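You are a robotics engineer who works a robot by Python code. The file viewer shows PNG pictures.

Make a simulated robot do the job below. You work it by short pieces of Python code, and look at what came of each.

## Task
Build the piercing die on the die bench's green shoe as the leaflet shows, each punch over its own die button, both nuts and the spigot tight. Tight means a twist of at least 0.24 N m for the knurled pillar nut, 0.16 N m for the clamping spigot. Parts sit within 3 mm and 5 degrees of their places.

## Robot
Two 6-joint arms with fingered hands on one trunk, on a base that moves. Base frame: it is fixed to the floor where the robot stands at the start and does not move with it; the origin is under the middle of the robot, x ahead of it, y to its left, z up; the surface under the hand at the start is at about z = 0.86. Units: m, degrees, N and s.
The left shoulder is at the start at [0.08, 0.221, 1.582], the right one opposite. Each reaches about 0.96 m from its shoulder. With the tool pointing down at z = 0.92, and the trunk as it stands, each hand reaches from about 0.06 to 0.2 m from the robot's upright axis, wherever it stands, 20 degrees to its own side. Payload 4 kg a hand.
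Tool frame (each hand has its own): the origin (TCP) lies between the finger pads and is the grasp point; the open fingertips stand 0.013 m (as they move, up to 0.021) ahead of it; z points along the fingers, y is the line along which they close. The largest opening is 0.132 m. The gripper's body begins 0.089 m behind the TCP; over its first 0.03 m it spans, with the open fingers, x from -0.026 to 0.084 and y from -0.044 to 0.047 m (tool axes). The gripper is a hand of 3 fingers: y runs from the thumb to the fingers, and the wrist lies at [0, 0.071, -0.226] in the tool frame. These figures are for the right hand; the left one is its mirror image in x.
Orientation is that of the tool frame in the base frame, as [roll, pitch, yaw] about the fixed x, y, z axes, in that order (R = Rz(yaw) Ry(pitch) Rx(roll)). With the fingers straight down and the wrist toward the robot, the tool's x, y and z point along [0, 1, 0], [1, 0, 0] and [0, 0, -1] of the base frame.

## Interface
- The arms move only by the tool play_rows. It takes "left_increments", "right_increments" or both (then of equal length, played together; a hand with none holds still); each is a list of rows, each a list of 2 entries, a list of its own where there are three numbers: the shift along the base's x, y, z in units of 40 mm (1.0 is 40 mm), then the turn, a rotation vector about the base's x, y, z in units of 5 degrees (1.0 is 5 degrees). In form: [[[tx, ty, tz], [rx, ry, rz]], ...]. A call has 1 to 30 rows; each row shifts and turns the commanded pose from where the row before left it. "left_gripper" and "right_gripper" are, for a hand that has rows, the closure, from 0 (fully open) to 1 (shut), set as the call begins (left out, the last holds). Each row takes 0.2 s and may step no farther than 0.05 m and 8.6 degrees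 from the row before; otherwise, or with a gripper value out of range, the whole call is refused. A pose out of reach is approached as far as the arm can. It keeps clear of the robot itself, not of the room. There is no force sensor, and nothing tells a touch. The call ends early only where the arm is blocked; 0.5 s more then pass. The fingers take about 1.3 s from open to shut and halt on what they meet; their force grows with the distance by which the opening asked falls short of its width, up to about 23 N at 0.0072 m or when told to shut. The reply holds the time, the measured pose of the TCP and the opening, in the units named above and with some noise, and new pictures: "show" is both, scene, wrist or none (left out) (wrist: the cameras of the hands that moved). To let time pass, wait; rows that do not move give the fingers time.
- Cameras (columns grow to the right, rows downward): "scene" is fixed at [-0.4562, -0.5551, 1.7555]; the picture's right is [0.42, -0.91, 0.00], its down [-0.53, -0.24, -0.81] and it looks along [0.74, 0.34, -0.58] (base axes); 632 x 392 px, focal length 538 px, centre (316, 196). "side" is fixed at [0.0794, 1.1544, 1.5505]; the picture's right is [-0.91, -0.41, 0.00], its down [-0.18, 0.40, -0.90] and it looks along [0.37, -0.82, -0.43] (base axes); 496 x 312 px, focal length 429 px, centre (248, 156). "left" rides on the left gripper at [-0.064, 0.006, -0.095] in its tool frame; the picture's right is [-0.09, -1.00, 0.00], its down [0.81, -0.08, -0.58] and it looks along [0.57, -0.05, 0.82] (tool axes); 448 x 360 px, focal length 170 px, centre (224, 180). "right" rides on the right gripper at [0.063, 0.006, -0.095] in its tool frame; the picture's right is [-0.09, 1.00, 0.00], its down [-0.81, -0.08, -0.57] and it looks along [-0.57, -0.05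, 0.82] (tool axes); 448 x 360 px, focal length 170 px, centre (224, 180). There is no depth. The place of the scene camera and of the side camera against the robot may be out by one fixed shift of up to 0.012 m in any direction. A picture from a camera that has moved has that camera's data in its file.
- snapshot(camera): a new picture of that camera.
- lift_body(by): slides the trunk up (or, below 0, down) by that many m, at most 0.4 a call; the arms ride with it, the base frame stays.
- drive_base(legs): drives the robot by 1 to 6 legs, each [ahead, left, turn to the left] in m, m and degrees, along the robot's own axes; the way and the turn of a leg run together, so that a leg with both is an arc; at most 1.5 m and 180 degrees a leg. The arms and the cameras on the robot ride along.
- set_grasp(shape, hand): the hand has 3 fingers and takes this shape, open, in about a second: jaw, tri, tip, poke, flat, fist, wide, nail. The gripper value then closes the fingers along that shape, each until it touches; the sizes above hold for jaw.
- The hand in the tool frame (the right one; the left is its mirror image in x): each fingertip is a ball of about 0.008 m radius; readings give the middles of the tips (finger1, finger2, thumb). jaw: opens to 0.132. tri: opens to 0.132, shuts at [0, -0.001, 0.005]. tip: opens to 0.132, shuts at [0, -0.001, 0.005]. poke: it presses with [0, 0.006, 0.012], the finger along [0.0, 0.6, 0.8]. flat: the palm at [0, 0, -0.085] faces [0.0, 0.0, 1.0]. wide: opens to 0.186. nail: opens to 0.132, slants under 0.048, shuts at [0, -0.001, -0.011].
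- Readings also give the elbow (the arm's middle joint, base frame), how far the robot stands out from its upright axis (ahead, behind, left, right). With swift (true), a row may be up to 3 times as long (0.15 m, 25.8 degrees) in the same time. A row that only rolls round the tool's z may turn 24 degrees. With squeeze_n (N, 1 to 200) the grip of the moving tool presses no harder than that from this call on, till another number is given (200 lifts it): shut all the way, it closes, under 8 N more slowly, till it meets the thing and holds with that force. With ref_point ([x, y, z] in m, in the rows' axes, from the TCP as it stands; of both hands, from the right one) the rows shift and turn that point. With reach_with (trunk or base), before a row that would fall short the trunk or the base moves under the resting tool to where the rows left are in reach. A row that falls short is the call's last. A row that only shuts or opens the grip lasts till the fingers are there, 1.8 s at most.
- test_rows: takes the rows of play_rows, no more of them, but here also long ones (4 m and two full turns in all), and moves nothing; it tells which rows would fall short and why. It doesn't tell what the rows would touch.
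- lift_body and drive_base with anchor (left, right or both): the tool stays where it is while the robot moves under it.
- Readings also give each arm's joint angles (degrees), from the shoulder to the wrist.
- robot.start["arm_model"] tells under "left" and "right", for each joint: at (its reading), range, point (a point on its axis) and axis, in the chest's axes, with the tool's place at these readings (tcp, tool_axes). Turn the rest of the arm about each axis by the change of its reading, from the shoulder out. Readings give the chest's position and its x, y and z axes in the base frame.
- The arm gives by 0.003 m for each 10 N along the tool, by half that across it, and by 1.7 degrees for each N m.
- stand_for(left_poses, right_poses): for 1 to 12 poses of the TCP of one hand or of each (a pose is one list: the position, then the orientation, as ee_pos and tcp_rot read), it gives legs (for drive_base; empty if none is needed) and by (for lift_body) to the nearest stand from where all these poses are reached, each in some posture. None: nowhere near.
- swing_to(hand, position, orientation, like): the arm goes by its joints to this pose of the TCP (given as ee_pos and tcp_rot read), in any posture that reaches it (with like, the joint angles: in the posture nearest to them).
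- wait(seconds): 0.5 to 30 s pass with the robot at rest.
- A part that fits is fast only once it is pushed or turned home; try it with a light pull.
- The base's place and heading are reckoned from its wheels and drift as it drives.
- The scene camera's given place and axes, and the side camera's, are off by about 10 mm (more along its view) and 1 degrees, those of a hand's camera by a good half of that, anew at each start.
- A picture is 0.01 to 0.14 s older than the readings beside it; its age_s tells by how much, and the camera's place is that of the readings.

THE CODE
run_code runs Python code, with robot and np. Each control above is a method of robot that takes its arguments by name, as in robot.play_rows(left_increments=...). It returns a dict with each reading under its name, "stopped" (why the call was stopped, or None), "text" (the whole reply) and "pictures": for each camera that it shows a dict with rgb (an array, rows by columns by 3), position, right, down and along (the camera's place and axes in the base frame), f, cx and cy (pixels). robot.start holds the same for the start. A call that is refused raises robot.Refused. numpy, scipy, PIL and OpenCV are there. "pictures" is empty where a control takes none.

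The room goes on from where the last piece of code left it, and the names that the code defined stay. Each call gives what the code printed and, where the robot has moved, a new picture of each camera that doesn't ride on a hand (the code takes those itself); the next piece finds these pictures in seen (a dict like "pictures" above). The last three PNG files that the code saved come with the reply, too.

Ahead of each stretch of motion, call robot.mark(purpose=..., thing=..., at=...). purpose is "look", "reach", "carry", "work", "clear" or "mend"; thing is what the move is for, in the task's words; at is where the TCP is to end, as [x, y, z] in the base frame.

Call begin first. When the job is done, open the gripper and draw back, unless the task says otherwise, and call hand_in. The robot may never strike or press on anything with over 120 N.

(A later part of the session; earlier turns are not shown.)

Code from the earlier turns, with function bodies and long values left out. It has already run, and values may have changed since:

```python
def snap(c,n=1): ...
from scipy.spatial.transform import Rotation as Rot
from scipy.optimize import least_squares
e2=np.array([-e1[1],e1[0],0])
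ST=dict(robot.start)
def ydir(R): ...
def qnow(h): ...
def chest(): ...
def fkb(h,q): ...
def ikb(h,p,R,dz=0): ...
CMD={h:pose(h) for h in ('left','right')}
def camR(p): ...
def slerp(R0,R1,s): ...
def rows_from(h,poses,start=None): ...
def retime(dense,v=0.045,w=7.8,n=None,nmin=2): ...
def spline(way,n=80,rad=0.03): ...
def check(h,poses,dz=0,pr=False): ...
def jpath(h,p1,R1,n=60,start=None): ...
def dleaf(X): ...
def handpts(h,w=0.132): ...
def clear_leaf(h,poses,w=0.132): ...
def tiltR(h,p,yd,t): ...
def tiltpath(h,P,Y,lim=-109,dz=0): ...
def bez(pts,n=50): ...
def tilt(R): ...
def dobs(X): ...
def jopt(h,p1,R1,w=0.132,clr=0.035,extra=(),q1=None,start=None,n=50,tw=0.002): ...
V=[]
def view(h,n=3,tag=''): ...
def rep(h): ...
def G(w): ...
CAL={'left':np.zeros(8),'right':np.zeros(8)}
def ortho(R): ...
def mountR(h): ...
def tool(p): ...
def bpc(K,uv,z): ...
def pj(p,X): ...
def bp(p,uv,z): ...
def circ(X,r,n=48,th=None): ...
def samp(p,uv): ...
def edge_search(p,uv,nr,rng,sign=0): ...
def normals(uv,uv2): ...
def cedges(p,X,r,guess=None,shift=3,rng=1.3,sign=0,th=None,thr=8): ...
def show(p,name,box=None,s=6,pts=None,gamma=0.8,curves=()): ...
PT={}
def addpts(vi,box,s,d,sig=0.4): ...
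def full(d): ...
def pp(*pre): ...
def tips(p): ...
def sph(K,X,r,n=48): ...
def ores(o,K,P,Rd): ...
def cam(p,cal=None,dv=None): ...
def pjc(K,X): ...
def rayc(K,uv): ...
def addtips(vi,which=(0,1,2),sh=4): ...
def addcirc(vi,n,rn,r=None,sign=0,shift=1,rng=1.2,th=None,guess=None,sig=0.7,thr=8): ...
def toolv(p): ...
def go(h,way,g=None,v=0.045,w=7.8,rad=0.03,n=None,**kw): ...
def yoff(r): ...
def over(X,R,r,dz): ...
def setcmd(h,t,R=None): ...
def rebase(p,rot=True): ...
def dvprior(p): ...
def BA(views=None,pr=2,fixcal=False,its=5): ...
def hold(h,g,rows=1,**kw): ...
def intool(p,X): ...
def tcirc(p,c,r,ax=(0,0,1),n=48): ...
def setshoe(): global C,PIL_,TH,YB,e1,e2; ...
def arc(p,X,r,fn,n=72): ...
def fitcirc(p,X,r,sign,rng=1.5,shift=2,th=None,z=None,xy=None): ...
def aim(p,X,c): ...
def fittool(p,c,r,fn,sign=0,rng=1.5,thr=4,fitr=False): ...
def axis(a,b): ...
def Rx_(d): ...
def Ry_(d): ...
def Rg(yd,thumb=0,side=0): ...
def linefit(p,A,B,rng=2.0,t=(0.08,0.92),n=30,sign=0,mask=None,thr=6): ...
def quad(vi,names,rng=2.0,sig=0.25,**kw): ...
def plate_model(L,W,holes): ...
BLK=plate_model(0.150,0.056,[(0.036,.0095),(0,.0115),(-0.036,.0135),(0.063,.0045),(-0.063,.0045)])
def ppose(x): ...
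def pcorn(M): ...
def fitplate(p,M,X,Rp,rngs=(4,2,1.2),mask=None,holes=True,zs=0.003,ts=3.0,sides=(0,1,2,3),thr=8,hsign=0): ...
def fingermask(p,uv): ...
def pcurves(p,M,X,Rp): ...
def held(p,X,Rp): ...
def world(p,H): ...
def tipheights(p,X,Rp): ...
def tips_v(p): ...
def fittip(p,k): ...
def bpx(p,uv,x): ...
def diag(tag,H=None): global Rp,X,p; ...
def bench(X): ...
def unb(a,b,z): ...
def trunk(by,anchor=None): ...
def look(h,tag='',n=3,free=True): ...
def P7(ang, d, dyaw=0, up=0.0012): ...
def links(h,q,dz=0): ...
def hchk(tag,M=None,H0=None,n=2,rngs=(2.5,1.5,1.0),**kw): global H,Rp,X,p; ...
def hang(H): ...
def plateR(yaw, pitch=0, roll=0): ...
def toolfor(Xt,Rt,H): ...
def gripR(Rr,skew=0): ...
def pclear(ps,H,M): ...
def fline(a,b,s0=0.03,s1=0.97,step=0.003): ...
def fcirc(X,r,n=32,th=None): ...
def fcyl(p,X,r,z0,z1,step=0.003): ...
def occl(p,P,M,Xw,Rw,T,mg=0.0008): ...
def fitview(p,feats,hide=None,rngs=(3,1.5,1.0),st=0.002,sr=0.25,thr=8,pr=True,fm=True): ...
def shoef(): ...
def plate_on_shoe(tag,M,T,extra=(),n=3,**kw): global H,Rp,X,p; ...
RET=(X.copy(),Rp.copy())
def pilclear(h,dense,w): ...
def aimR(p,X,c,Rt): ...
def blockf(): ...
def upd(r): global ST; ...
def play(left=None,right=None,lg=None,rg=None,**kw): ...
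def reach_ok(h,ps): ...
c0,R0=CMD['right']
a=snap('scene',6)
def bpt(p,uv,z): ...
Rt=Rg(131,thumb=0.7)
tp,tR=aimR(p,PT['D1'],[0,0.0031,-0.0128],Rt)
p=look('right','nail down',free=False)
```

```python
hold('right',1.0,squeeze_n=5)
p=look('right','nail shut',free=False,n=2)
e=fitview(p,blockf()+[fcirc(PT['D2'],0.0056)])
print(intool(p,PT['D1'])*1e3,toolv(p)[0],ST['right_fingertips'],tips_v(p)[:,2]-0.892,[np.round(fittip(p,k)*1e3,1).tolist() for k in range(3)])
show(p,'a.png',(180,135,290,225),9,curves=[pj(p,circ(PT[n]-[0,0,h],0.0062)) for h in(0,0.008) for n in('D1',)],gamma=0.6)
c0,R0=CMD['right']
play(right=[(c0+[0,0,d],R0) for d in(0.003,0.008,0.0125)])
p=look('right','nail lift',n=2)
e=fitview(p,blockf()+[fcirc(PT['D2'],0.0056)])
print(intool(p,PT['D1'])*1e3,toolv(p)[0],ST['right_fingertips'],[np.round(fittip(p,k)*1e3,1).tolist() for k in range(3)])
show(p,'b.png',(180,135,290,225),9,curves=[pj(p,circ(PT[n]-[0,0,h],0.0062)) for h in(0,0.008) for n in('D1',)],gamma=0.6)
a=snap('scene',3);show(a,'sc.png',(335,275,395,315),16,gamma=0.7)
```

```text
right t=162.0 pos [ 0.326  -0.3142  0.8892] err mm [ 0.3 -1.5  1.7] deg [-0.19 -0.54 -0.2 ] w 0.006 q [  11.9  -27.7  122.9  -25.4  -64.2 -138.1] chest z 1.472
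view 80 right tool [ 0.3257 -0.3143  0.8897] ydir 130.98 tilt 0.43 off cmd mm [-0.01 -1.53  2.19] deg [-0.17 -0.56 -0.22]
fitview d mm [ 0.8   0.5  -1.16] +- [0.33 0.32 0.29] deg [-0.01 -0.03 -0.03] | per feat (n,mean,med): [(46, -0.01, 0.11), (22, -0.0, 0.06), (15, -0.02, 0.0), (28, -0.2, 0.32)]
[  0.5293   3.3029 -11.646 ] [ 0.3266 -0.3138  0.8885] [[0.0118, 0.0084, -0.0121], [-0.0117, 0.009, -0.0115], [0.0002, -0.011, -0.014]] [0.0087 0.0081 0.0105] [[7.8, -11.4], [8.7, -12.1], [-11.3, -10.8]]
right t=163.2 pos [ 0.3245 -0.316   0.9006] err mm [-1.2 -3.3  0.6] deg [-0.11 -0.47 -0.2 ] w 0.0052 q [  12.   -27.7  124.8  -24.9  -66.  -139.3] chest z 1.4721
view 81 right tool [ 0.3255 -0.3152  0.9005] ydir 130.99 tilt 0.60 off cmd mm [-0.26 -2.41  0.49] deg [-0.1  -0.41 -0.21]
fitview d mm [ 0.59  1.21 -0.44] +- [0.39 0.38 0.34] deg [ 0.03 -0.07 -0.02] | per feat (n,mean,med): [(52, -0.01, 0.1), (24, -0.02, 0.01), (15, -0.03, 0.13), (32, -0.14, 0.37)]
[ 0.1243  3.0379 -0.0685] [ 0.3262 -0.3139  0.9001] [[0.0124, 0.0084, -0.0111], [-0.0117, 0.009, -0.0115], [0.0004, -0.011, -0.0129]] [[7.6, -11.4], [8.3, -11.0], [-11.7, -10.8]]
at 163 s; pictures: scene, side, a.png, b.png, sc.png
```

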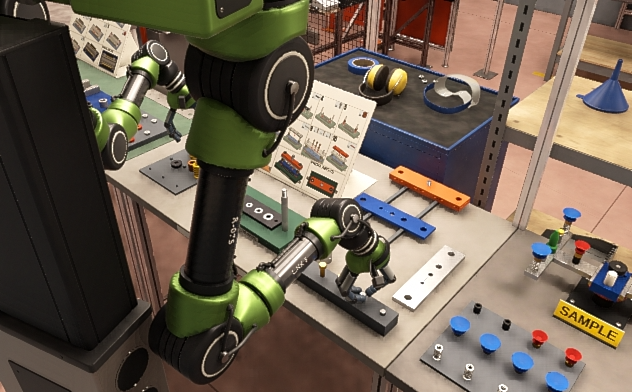

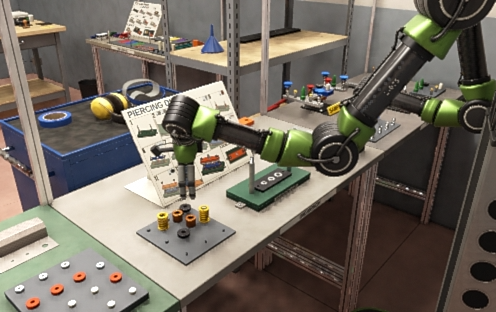

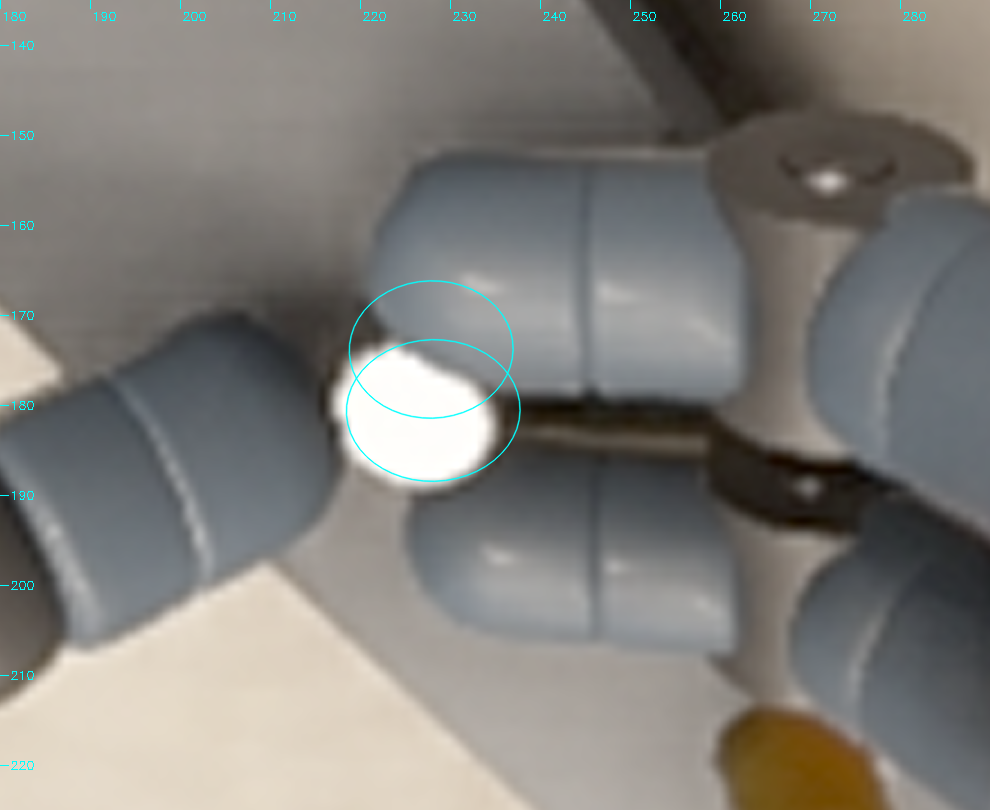

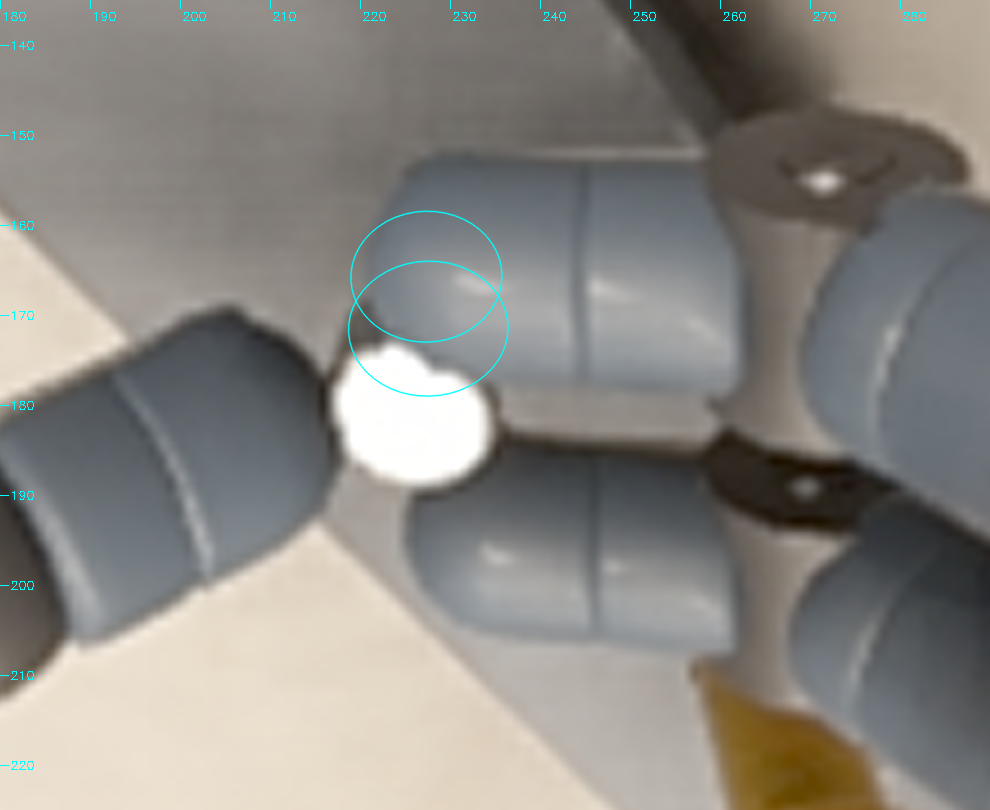

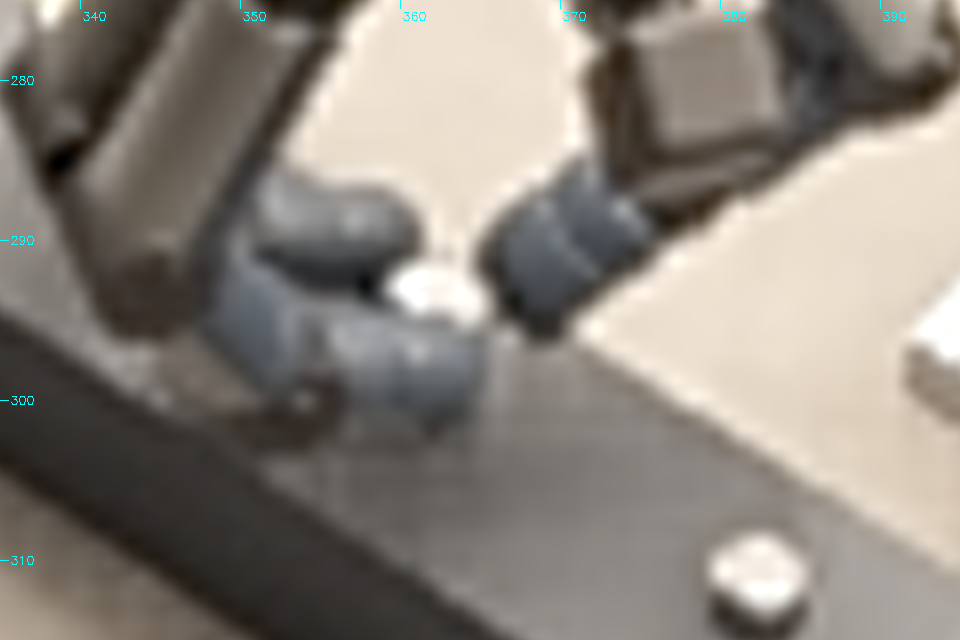

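```python
c0,R0=CMD['right']
robot.mark(purpose='carry',thing='first dowel',at=[float(PT['DL'][0]),float(PT['DL'][1]),0.905])
play(right=[(c0+[0,0,d],R0) for d in(0.005,0.013,0.023,0.036,0.046,0.05)])
p=look('right','dowel1 out',n=3)
e=fitview(p,blockf()+[fcirc(PT['D2'],0.0056)])
print(toolv(p)[0],ST['right_fingertips'],[np.round(fittip(p,k)*1e3,1).tolist() for k in range(3)])
show(p,'b.png',(180,120,290,210),9,curves=[tcirc(p,[0,0.002,z],r) for z,r in((-0.0116,0.0062),(0.02,0.004))],gamma=0.6)
a=snap('scene',6);show(a,'sc.png',(335,258,395,308),16,gamma=0.7);SA=a
```

```text
right t=164.8 pos [ 0.3253 -0.3148  0.9484] err mm [-0.4 -2.1 -1.6] deg [-0.11 -0.47 -0.2 ] w 0.0048 q [  11.9  -27.   132.7  -23.7  -73.9 -142.9] chest z 1.4721
view 82 right tool [ 0.3258 -0.3142  0.949 ] ydir 130.95 tilt 0.59 off cmd mm [ 0.04 -1.46 -0.96] deg [-0.09 -0.43 -0.25]
fitview d mm [-0.01  0.54 -0.22] +- [0.59 0.61 0.52] deg [ 0.03 -0.03 -0.06] | per feat (n,mean,med): [(30, 0.01, 0.0), (33, 0.0, 0.01), (12, -0.07, 0.02), (32, -0.12, 0.26)]
[ 0.3259 -0.3137  0.9488] [[0.0124, 0.0084, -0.0111], [-0.0117, 0.009, -0.0115], [0.0004, -0.011, -0.0129]] [[7.7, -11.5], [8.4, -11.1], [-11.5, -10.8]]
at 165 s; pictures: scene, side, b.png, sc.png
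```

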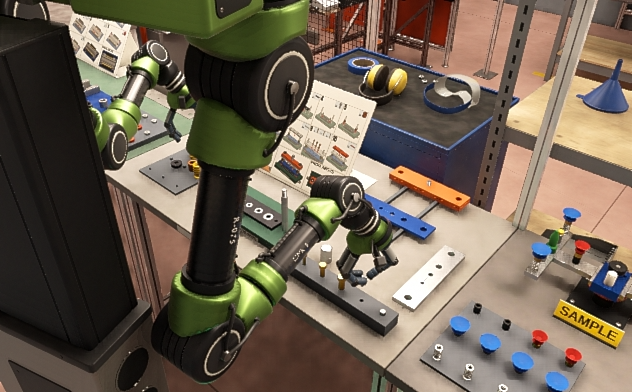

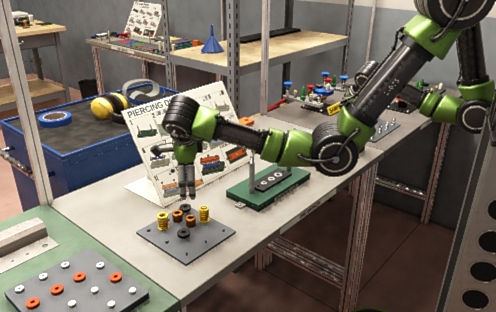

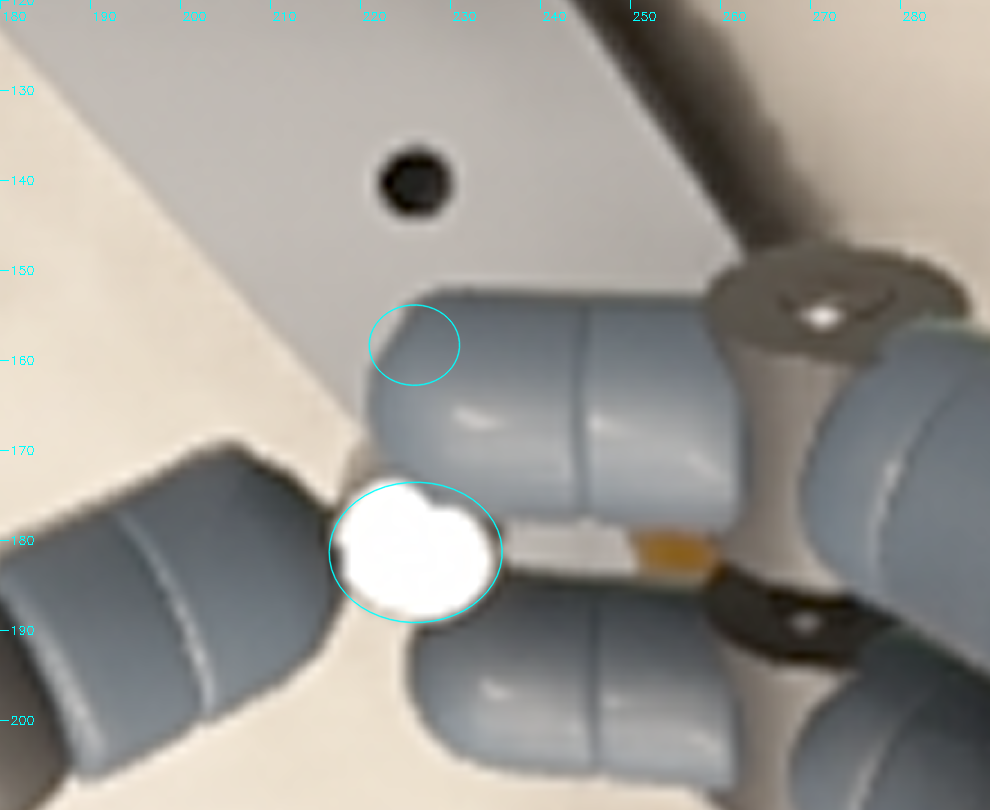

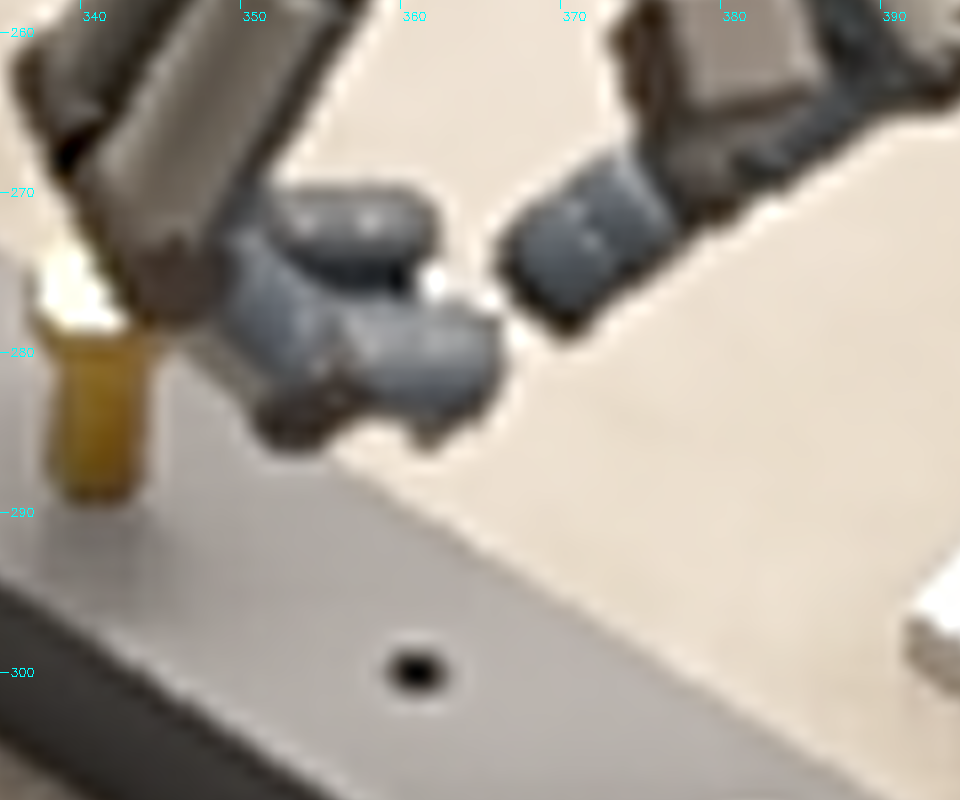

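```python
SA=snap('scene',8)
show(SA,'a.png',(280,215,410,345),8,gamma=1.0)
show(SA,'b.png',(380,235,480,320),10,gamma=1.2)
show(SA,'c.png',(225,175,325,260),10,gamma=0.9)
print(CAL)
```

```text
{'left': array([-0.0037,  0.0016, -0.0068,  0.0027,  0.0051, -0.0016, -0.0002, -0.0003]), 'right': array([ 0.0012,  0.0027, -0.0051, -0.0006, -0.0082, -0.0043,  0.0001,  0.0011])}
at 165 s; pictures: a.png, b.png, c.png
```

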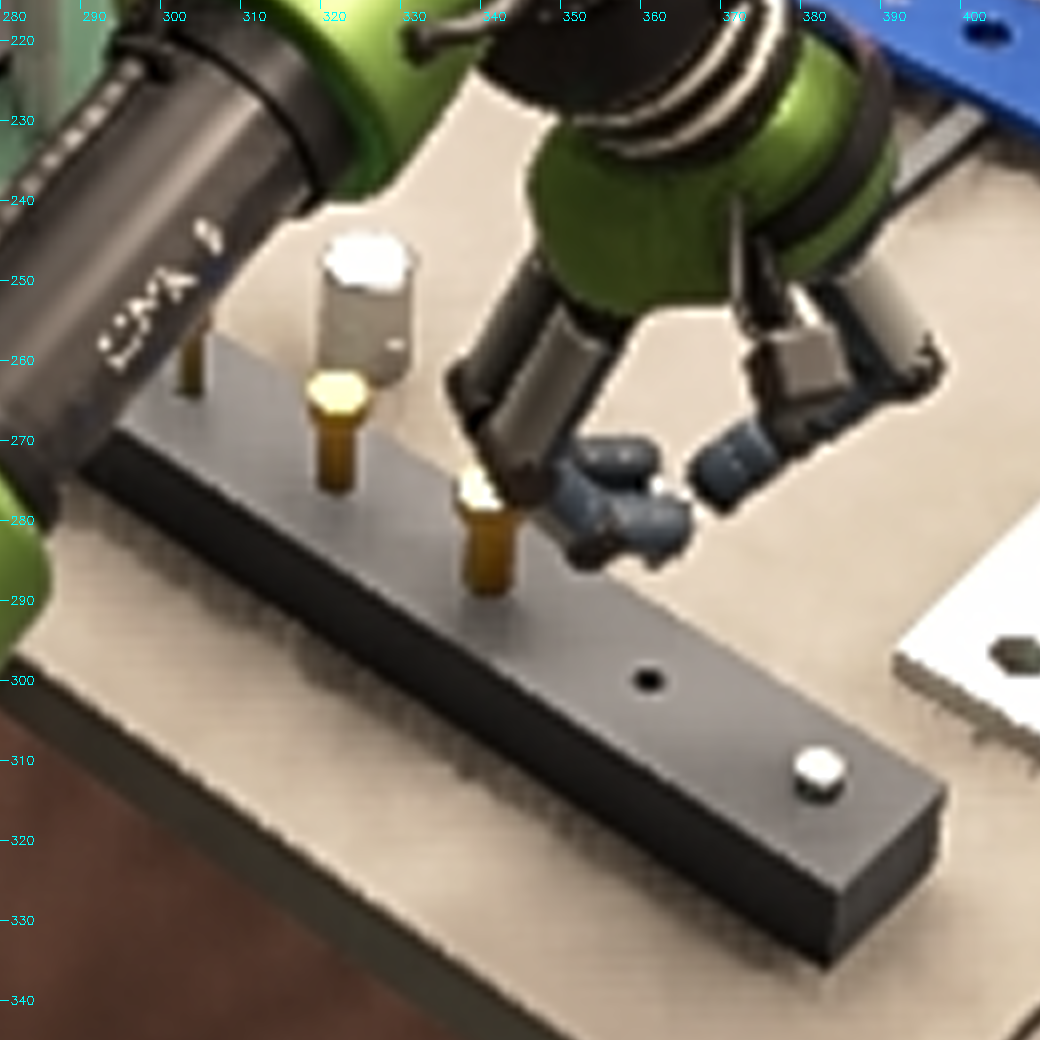

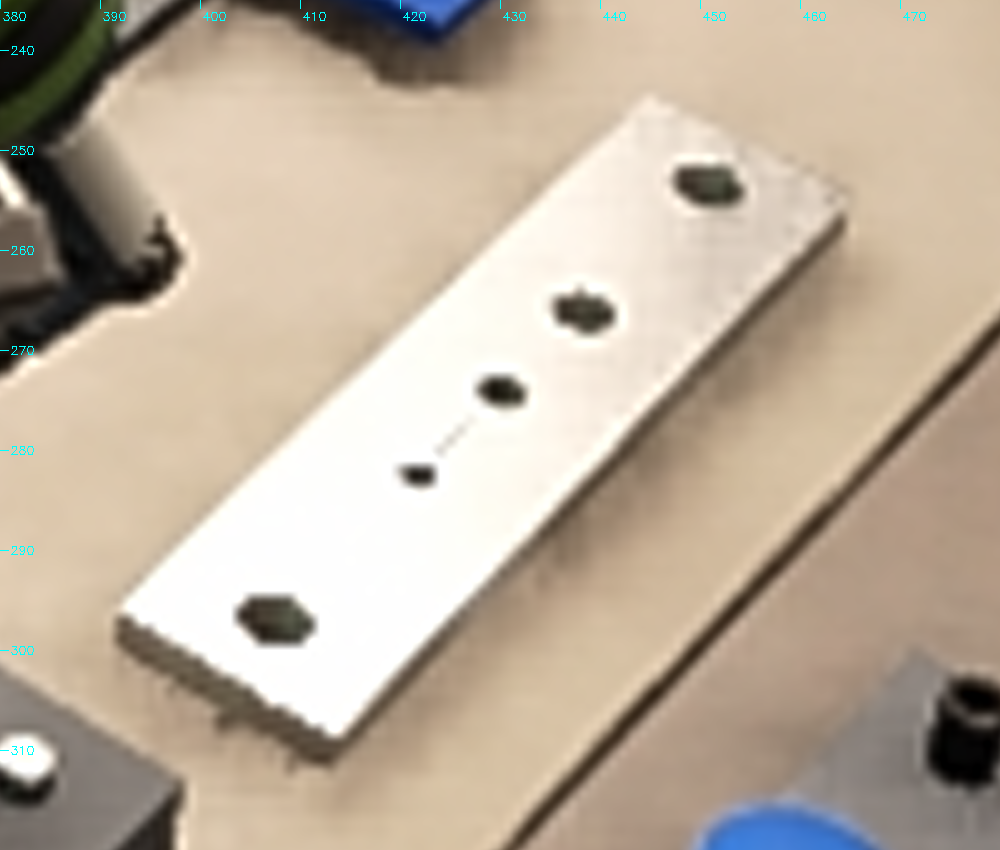

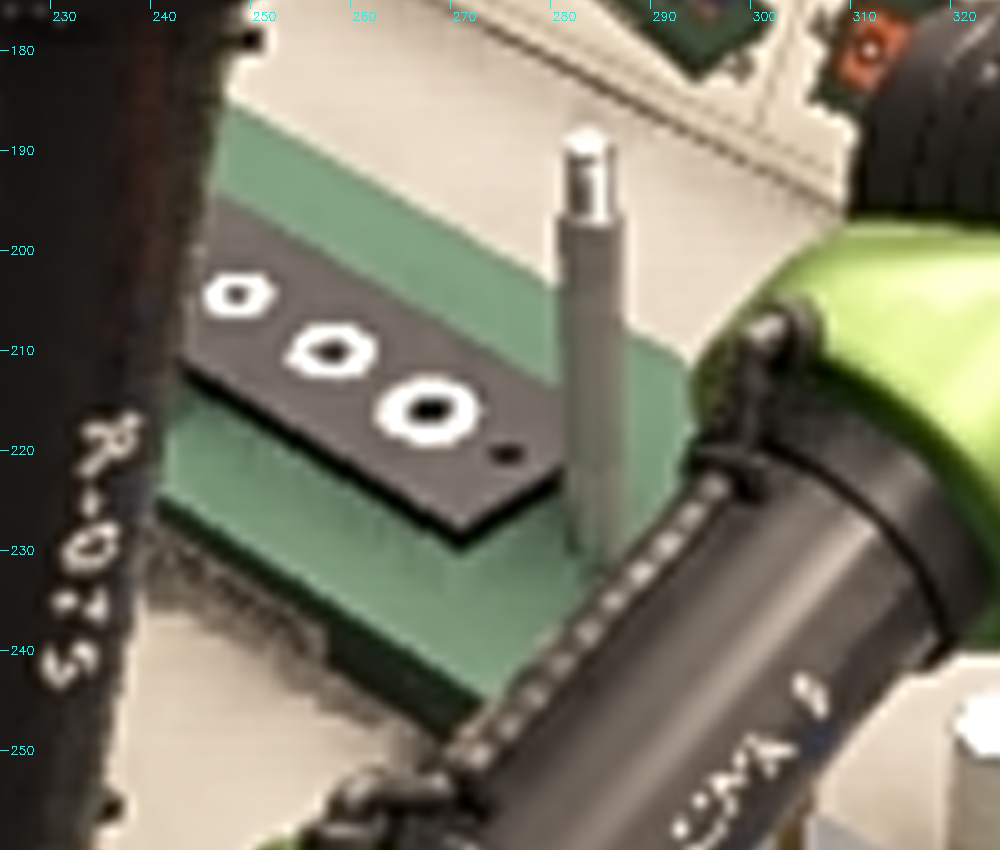

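```python
def fcam(a,x):
    R=ortho(np.column_stack([a['right'],a['down'],a['along']]))
    return np.array(a['position'])+x[:3],Rot.from_rotvec(x[3:6]).as_matrix()@R,a['f']*(1+x[6]),np.array([a['cx']-0.5,a['cy']-0.5])
def fpj(K,X): Y=(np.asarray(X)-K[0])@K[1];return Y[...,:2]/Y[...,2:]*K[2]+K[3]
def fbp(K,uv,z): d=np.r_[(np.array(uv)-K[3])/K[2],1]@K[1].T;return K[0]+d*(z-K[0][2])/d[2]
H1=np.r_[PT['D1'][:2],0.892]
cor=[(H1,(280,215),8,(649,680)),(PT['D2'],(280,215),8,(820,766)),(PT['bkFR'],(280,215),8,(947,789)),(PT['bkNR'],(280,215),8,(838,893)),(PT['Pm'],(280,215),8,(338,392)),(PT['SG'],(280,215),8,(367,259)),
(PT['wh_L'],(380,235),10,(275,619)),(PT['wh_s'],(380,235),10,(418,475)),(PT['wh_m'],(380,235),10,(501,391)),(PT['wh_l'],(380,235),10,(584,312)),(PT['wh_R'],(380,235),10,(708,186)),
(PT['Bs'],(225,175),10,(238,294)),(PT['Bm'],(225,175),10,(331,351)),(PT['Bl'],(225,175),10,(428,410)),(PT['PR'],(225,175),10,(586,142))]
Xs_=np.array([c[0] for c in cor]);us=np.array([np.array(c[1])+np.array(c[3])/c[2] for c in cor])
s=least_squares(lambda x:np.r_[((fpj(fcam(SA,x),Xs_)-us)/0.25).ravel(),x[:3]/0.012,x[3:6]/0.02,x[6]/0.002],np.zeros(7),x_scale=0.01)
KS=fcam(SA,s.x);print(s.x,np.round(fpj(KS,Xs_)-us,2).tolist())
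p=V[82];t,R=toolv(p)
for L in(0,0.02,0.024,0.028):print(L,fpj(KS,t+R@np.array([0,0.002,-0.0116+L])))
def fshow(a,K,name,box,s,curves=(),gamma=0.8):
    show(a,name,box,s,curves=[fpj(K,c) for c in curves],gamma=gamma)
fshow(SA,KS,'sc.png',(350,266,376,292),32,[t+circ([0,0.002,z],r)@R.T for z,r in((-0.0116,0.0062),(0.0134,0.003))]+[t+circ(c,0.0005)@R.T for c in ST['right_fingertips']])
print(fitcirc(p,H1,0.004,1))
```

```text
[ 0.0156  0.0079 -0.0181 -0.0161 -0.0038  0.008   0.0002] [[-0.05, 0.22], [0.02, 0.18], [-0.15, -0.44], [-0.22, -0.05], [0.3, -0.35], [0.38, -0.18], [-0.1, 0.08], [0.15, 0.12], [0.13, 0.14], [-0.18, -0.04], [0.18, -0.06], [-0.24, -0.12], [-0.23, -0.06], [0.09, -0.08], [-0.07, 0.65]]
0 [363.6148 276.7712]
0.02 [362.8724 283.8069]
0.024 [362.7258 285.1964]
0.028 [362.5798 286.5801]
(array([ 0.3239, -0.3116,  0.892 ]), np.float64(0.004115047902239341), np.float64(0.06635855776934123), array([[223.6711, 143.5957],
       [224.0517, 143.9626],
       [224.5341, 144.1678],
       [225.0672, 144.1898],
       [225.574 , 144.2681],
       [226.0877, 144.2837],
       [226.6191, 144.3596],
       [227.1705, 144.3667],
       [227.6834, 144.186 ],
       [228.1686, 143.9439],
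       [228.6181, 143.6441],
       [229.0242, 143.2913],
       [229.3801, 142.8912],
       [229.6796, 142.4501],
       [230.0325, 142.0236],
       [230.2093, 141.507 ],
       [230.3144, 140.972 ],
       [230.3455, 140.428 ],
       [230.3016, 139.8842],
       [230.3029, 139.3148],
       [230.1054, 138.7842],
       [229.8361, 138.2832],
       [229.4995, 137.8206],
       [229.1016, 137.4049],
       [228.6493, 137.0434],
       [228.0931, 136.8534],
       [227.5715, 136.6246],
       [227.0222, 136.4637],
       [226.4666, 136.2491],
       [225.8795, 136.3557],
       [225.3259, 136.5339],
       [224.78  , 136.6568],
       [224.2556, 136.847 ],
       [223.7618, 137.1012],
       [223.3848, 137.5128],
       [222.9896, 137.8691],
       [222.6473, 138.271 ],
       [222.3635, 138.711 ],
       [222.0265, 139.1363],
       [221.8677, 139.6451],
       [221.7803, 140.168 ],
       [221.8903, 140.6908],
       [221.946 , 141.1974],
       [222.1892, 141.6527],
       [222.3736, 142.11  ],
       [222.6186, 142.5397],
       [222.9202, 142.9348],
       [223.273 , 143.2887]]))
at 165 s; pictures: sc.png
```

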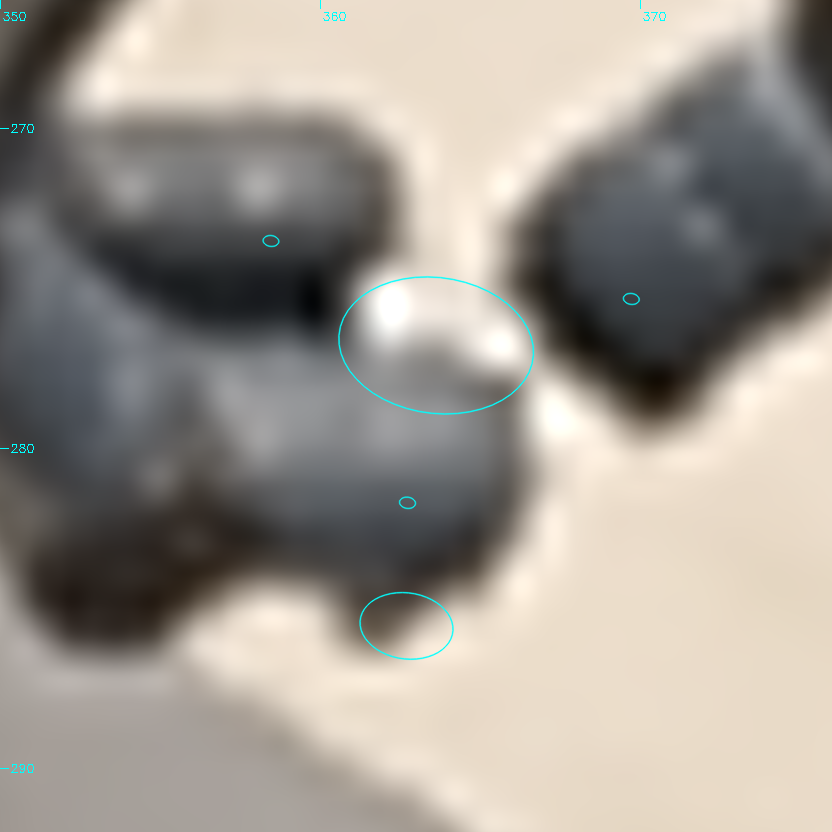

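```python
p=V[82]
def headfit(p,c0,r=0.0057):
    # white top of a head held between the tips; leave out the part behind finger 1
    t,R=toolv(p);cu=pj(p,t+R@c0)
    return fittool(p,np.array(c0),r,lambda u,v:(v>cu[1]-1)|(u<cu[0]-4),sign=-1,rng=1.5,fitr=True)[0]
HD=headfit(p,[0,0.002,-0.0116])
TIPD=HD+[0,0.0004,0.0275]
Rt=Rg(163,side=2.0)
DLt=np.r_[PT['DL'][:2],0.8938]
tp,tR=aimR(p,DLt+[0,0,0.013],TIPD,Rt)
c0,R0=CMD['right']
way=[(unb(0.42,-0.13,1.0),slerp(R0,tR,0.15)),(unb(0.455,0.04,1.05),slerp(R0,tR,0.7)),(unb(0.4646,0.17,1.045),tR),(tp+[0,0,0.05]-0.008*e2,tR),(tp,tR)]
dense=spline([CMD['right']]+way,rad=0.04);ps=retime(dense,v=0.042)
def clr_pts(h,dense,pts):
    m=9
    for t,R in dense:
        for a,r in pts:
            Xa=t+R@np.array(a)
            for n in('PL','PR'):
                m=min(m,np.linalg.norm([Xa[0]-PT[n][0],Xa[1]-PT[n][1],max(0,Xa[2]-1.0035)])-0.008-r)
    return m
NAILP=[([0.012,0.009,-0.011],.008),([-0.012,0.009,-0.011],.008),([0,-0.011,-0.012],.009),([0.012,0.035,-0.017],.012),([-0.012,0.035,-0.017],.012),([0.012,0.055,-0.04],.015),([-0.012,0.055,-0.04],.015),([0,-0.035,-0.025],.012),([0,-0.06,-0.045],.015),(TIPD,.004)]
print(len(ps),check('right',ps),clr_pts('right',dense,NAILP))
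if reach_ok('right',ps) and clr_pts('right',dense,NAILP)>0.004:
    play(right=ps)
    p=look('right','dowel1 hover')
    Xq,Rq,e=fitplate(p,BLK,RET[0],RET[1],rngs=(3,1.5,1.0),zs=0.001,ts=0.5)
    e=fitview(p,shoef()+[fcirc(PT['Bl'],0.0065),fcirc(PT['Bm'],0.0052),fcirc(PT['Bs'],0.0037)],hide=lambda P,uv:occl(p,P,BLK,Xq,Rq,0.009)&(P[:,2]<0.89))
    Xq,Rq,e=fitplate(p,BLK,RET[0],RET[1],rngs=(2,1.0),zs=0.0005,ts=0.3)
    HD=headfit(p,HD);t,R=toolv(p)
    print('tip - DL',(bench(t+R@(HD+[0,0.0004,0.0275]))-bench(DLt))*1e3,'ret hole - DL',(bench(Xq+Rq@[0,0.063,0])-bench(DLt))*1e3)
    show(p,'a.png',(130,20,330,330),3,curves=pcurves(p,BLK,Xq,Rq))
    a=snap('side',6);show(a,'sd.png',(215,120,325,215),9);SB=a
```

```text
held [0.49 2.26 5.88] n 50 rms 0.49
15 11.900933732584917 0.004436286182547006
right t=168.4 pos [0.5158 0.0968 0.9258] err mm [-1.5 -1.6  2. ] deg [ 0.19 -0.09  0.09] w 0.0 q [ -42.    17.2   83.4  -33.   -77.9 -120.3] chest z 1.4723
view 83 right tool [0.5163 0.0962 0.9249] ydir 163.36 tilt 1.89 off cmd mm [-1.03 -2.19  1.02] deg [ 0.16 -0.11  0.04]
plate [0.4974 0.0376 0.8951] yaw 163.13 tilt about e1,e2 (deg) [1.51 0.69] n 126 med 0.17
fitview d mm [ 0.24  0.49 -1.79] +- [0.38 0.31 0.17] deg [-0.06 -0.1   0.  ] | per feat (n,mean,med): [(42, 0.02, 0.01), (32, -0.0, 0.13), (6, 0.01, 0.06), (30, 0.43, 0.38), (32, 0.39, 0.4)]
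plate [0.4979 0.038  0.8935] yaw 163.13 tilt about e1,e2 (deg) [1.21 0.41] n 125 med 0.17
held [2.68 3.1  5.75] n 5 rms 0.54
tip - DL [-1.3501 -3.2903 13.2863] ret hole - DL [1.2191 0.2938 1.0185]
at 170 s; pictures: scene, side, a.png, sd.png
```

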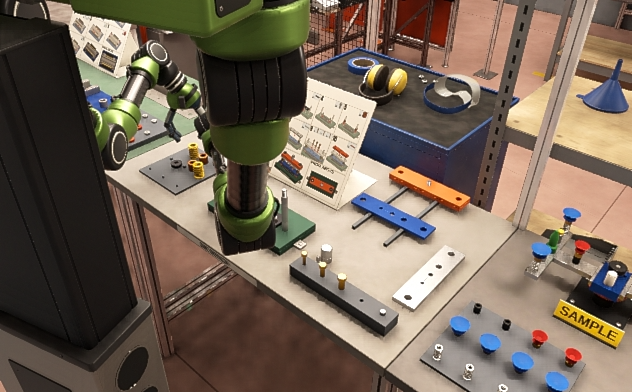

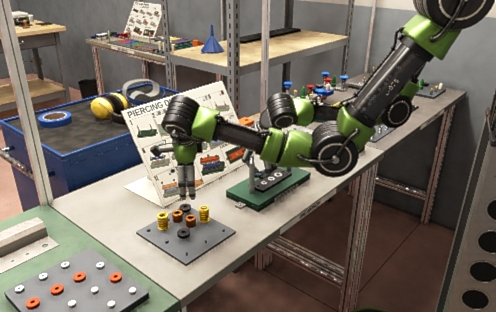

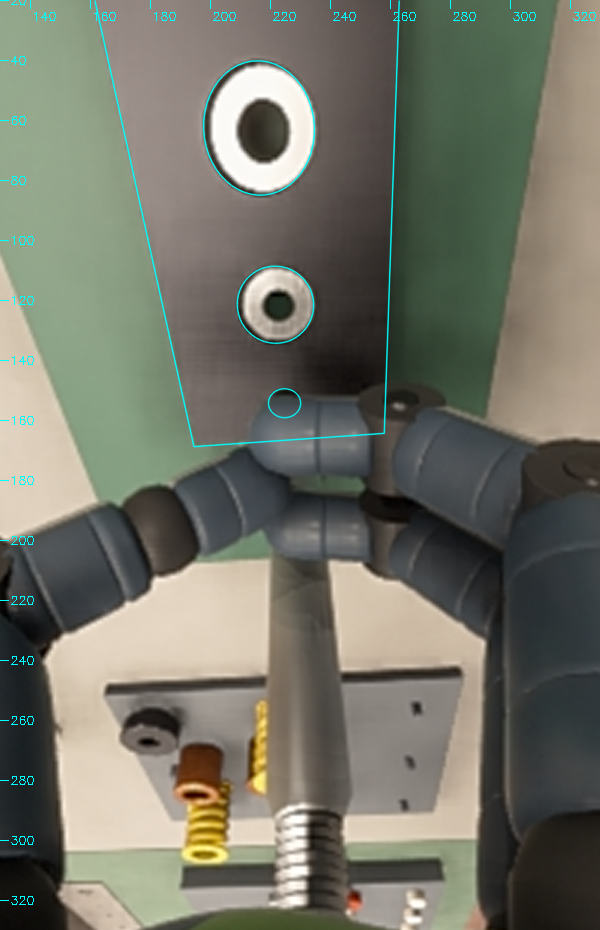

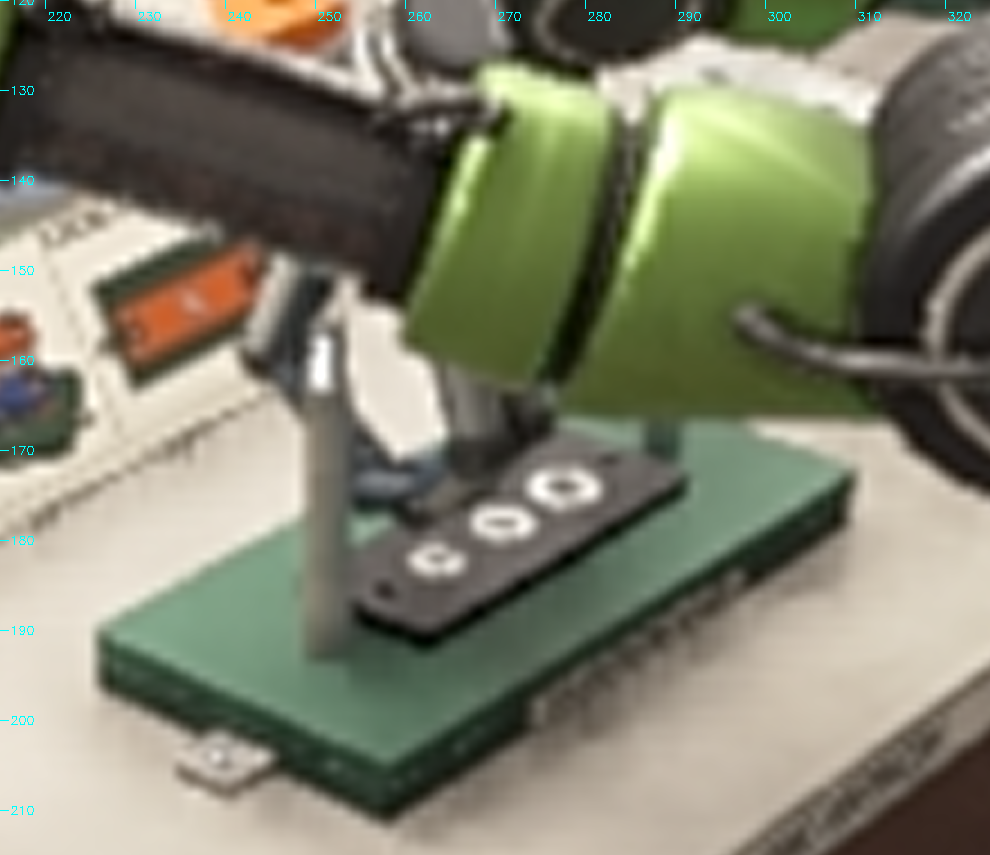

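```python
a=snap('scene',6);show(a,'sc.png',(190,170,480,392),4.5 if False else 4,gamma=0.9)
show(p,'a.png',(0,0,448,360),3)
pl=look('left','search');show(pl,'b.png',(0,0,448,360),3)
```

```text
view 84 left tool [0.6176 0.3286 0.9806] ydir 120.00 tilt 0.38 off cmd mm [1.26 0.41 0.63] deg [-0.35  0.15 -0.  ]
at 175 s; pictures: sc.png, a.png, b.png
```

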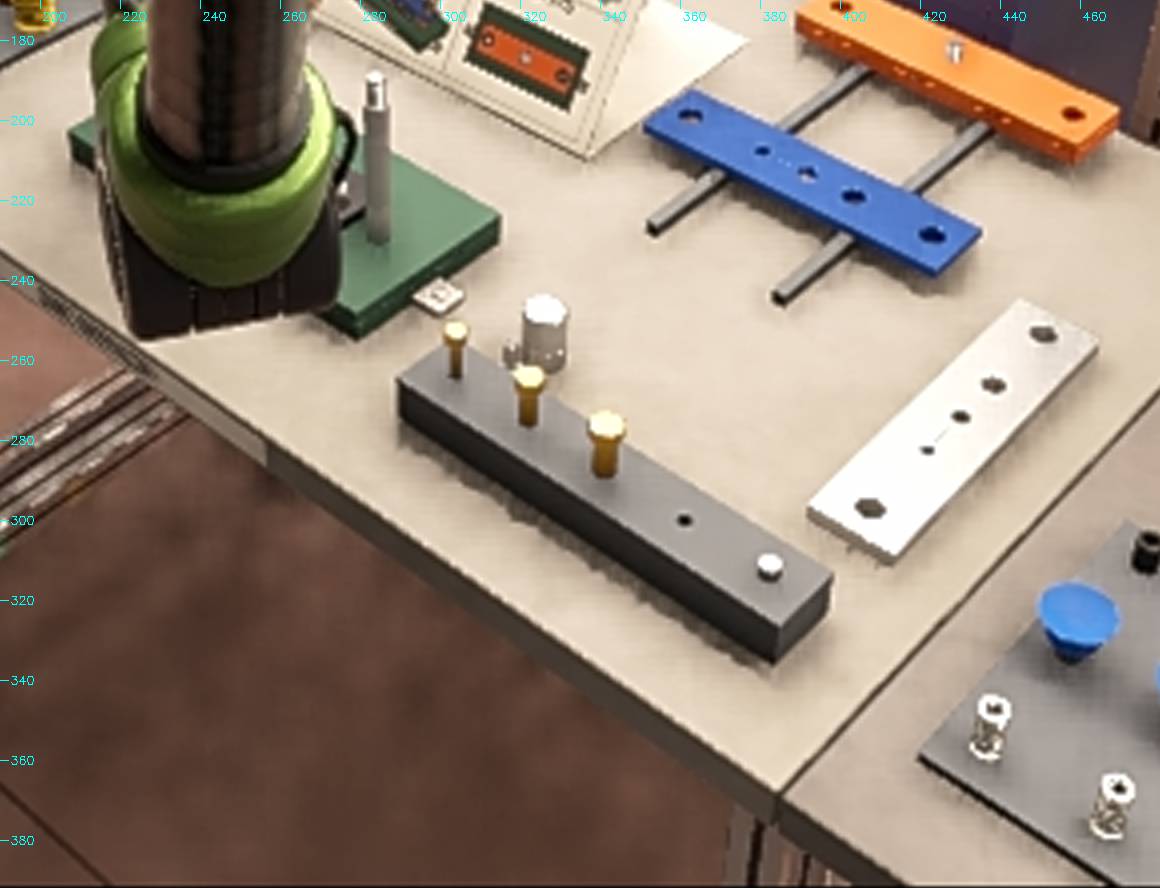

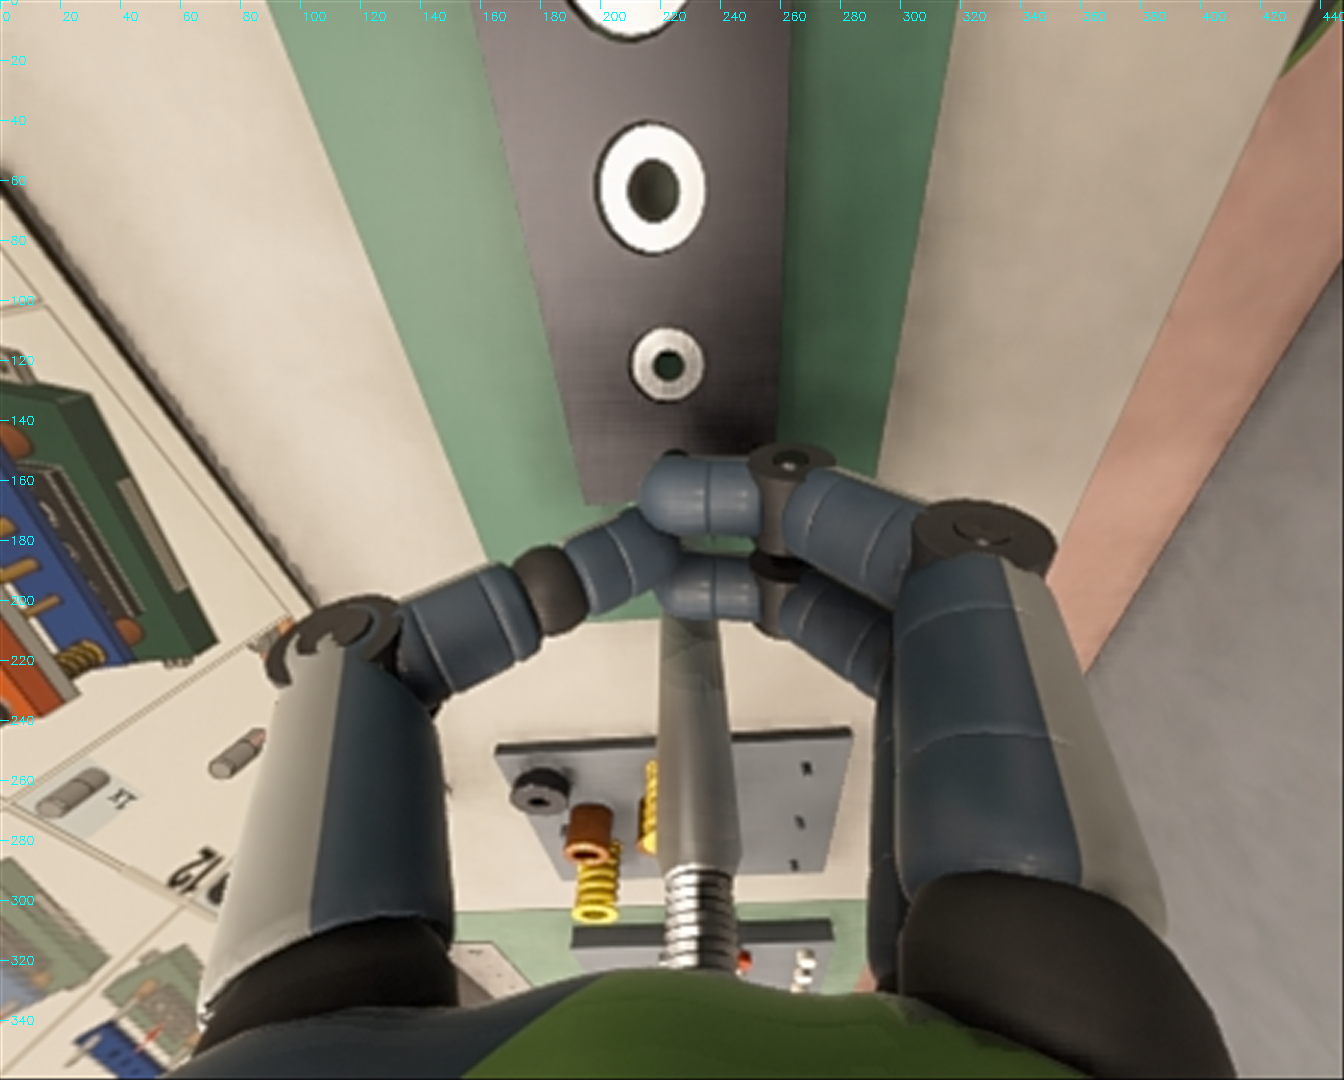

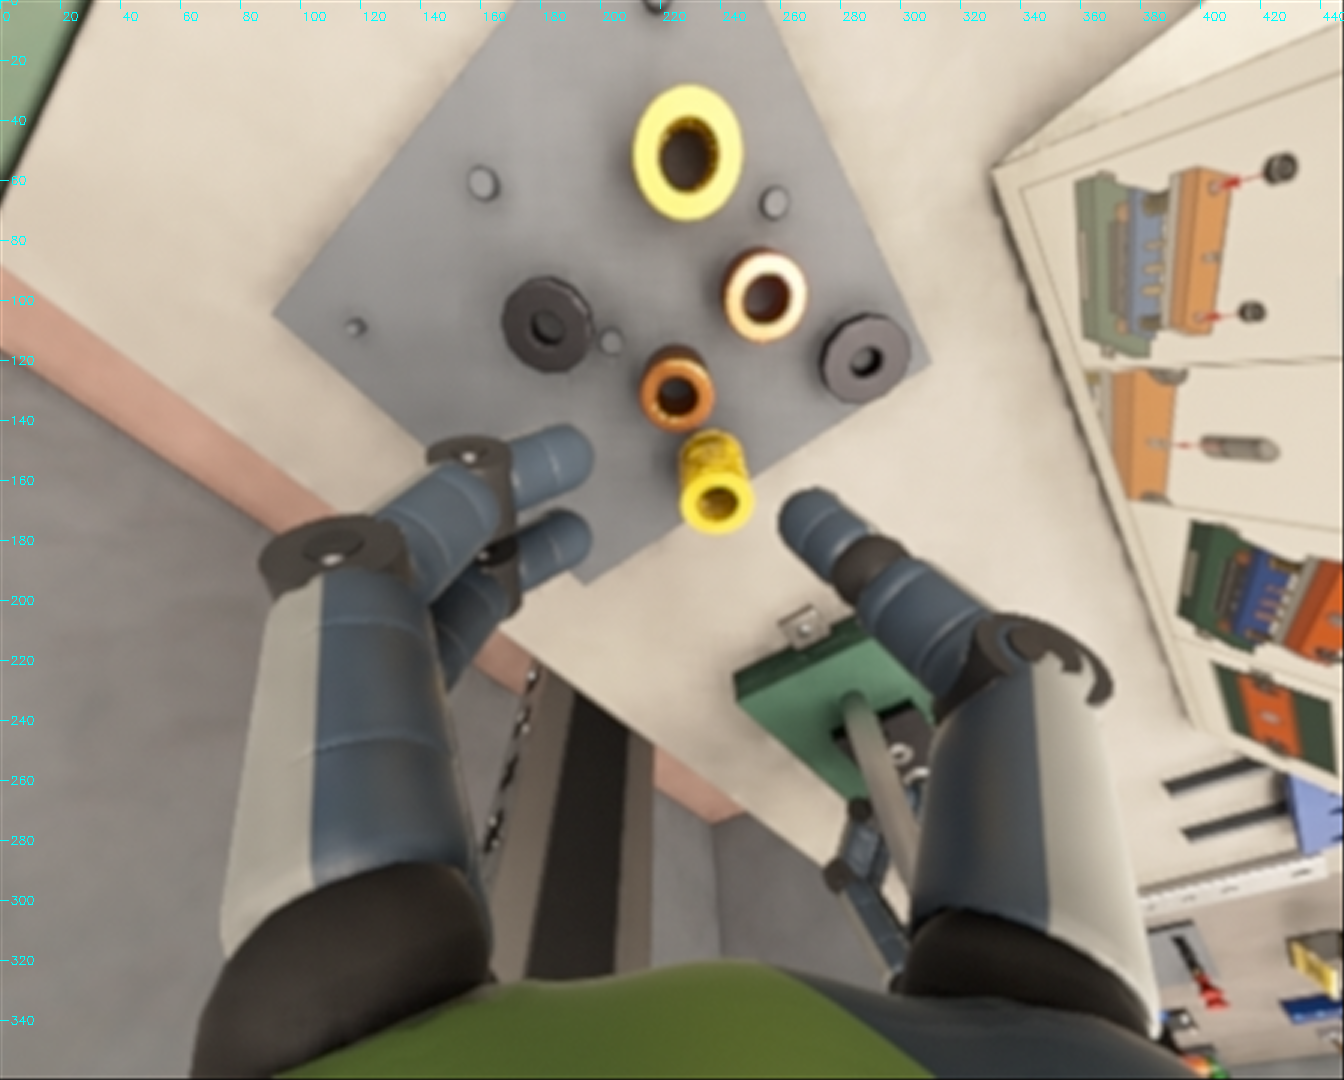

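```python
from PIL import Image
ims=[]
for i in(80,81,82):
    show(V[i],'t.png',(210,162,242,196),12,gamma=0.9);ims.append(Image.open('t.png').convert('RGB').copy())
W=Image.new('RGB',(sum(i.width for i in ims),ims[0].height))
for k,i in enumerate(ims):W.paste(i,(k*i.width,0))
W.save('a.png')
a=snap('scene',8);show(a,'sc.png',(300,238,340,272),24,gamma=1.0)
b=snap('side',8);show(b,'sd.png',(290,140,370,200),12,gamma=1.0)
print(bench(fbp(KS,(318,258),0.867)))
for i in(80,81,82):print(headfit(V[i],[0,0.002,-0.0116]),V[i]['st']['time'])
```

```text
[ 0.4572 -0.0332  0.867 ]
held [0.23 2.12 5.91] n 50 rms 0.45
[ 0.0002  0.0021 -0.0116] 162.0
held [0.17 1.98 5.79] n 48 rms 0.45
[ 0.0002  0.002  -0.0116] 163.2
held [0.49 2.26 5.88] n 50 rms 0.49
[ 0.0005  0.0023 -0.0116] 164.8
at 179 s; pictures: a.png, sc.png, sd.png
```

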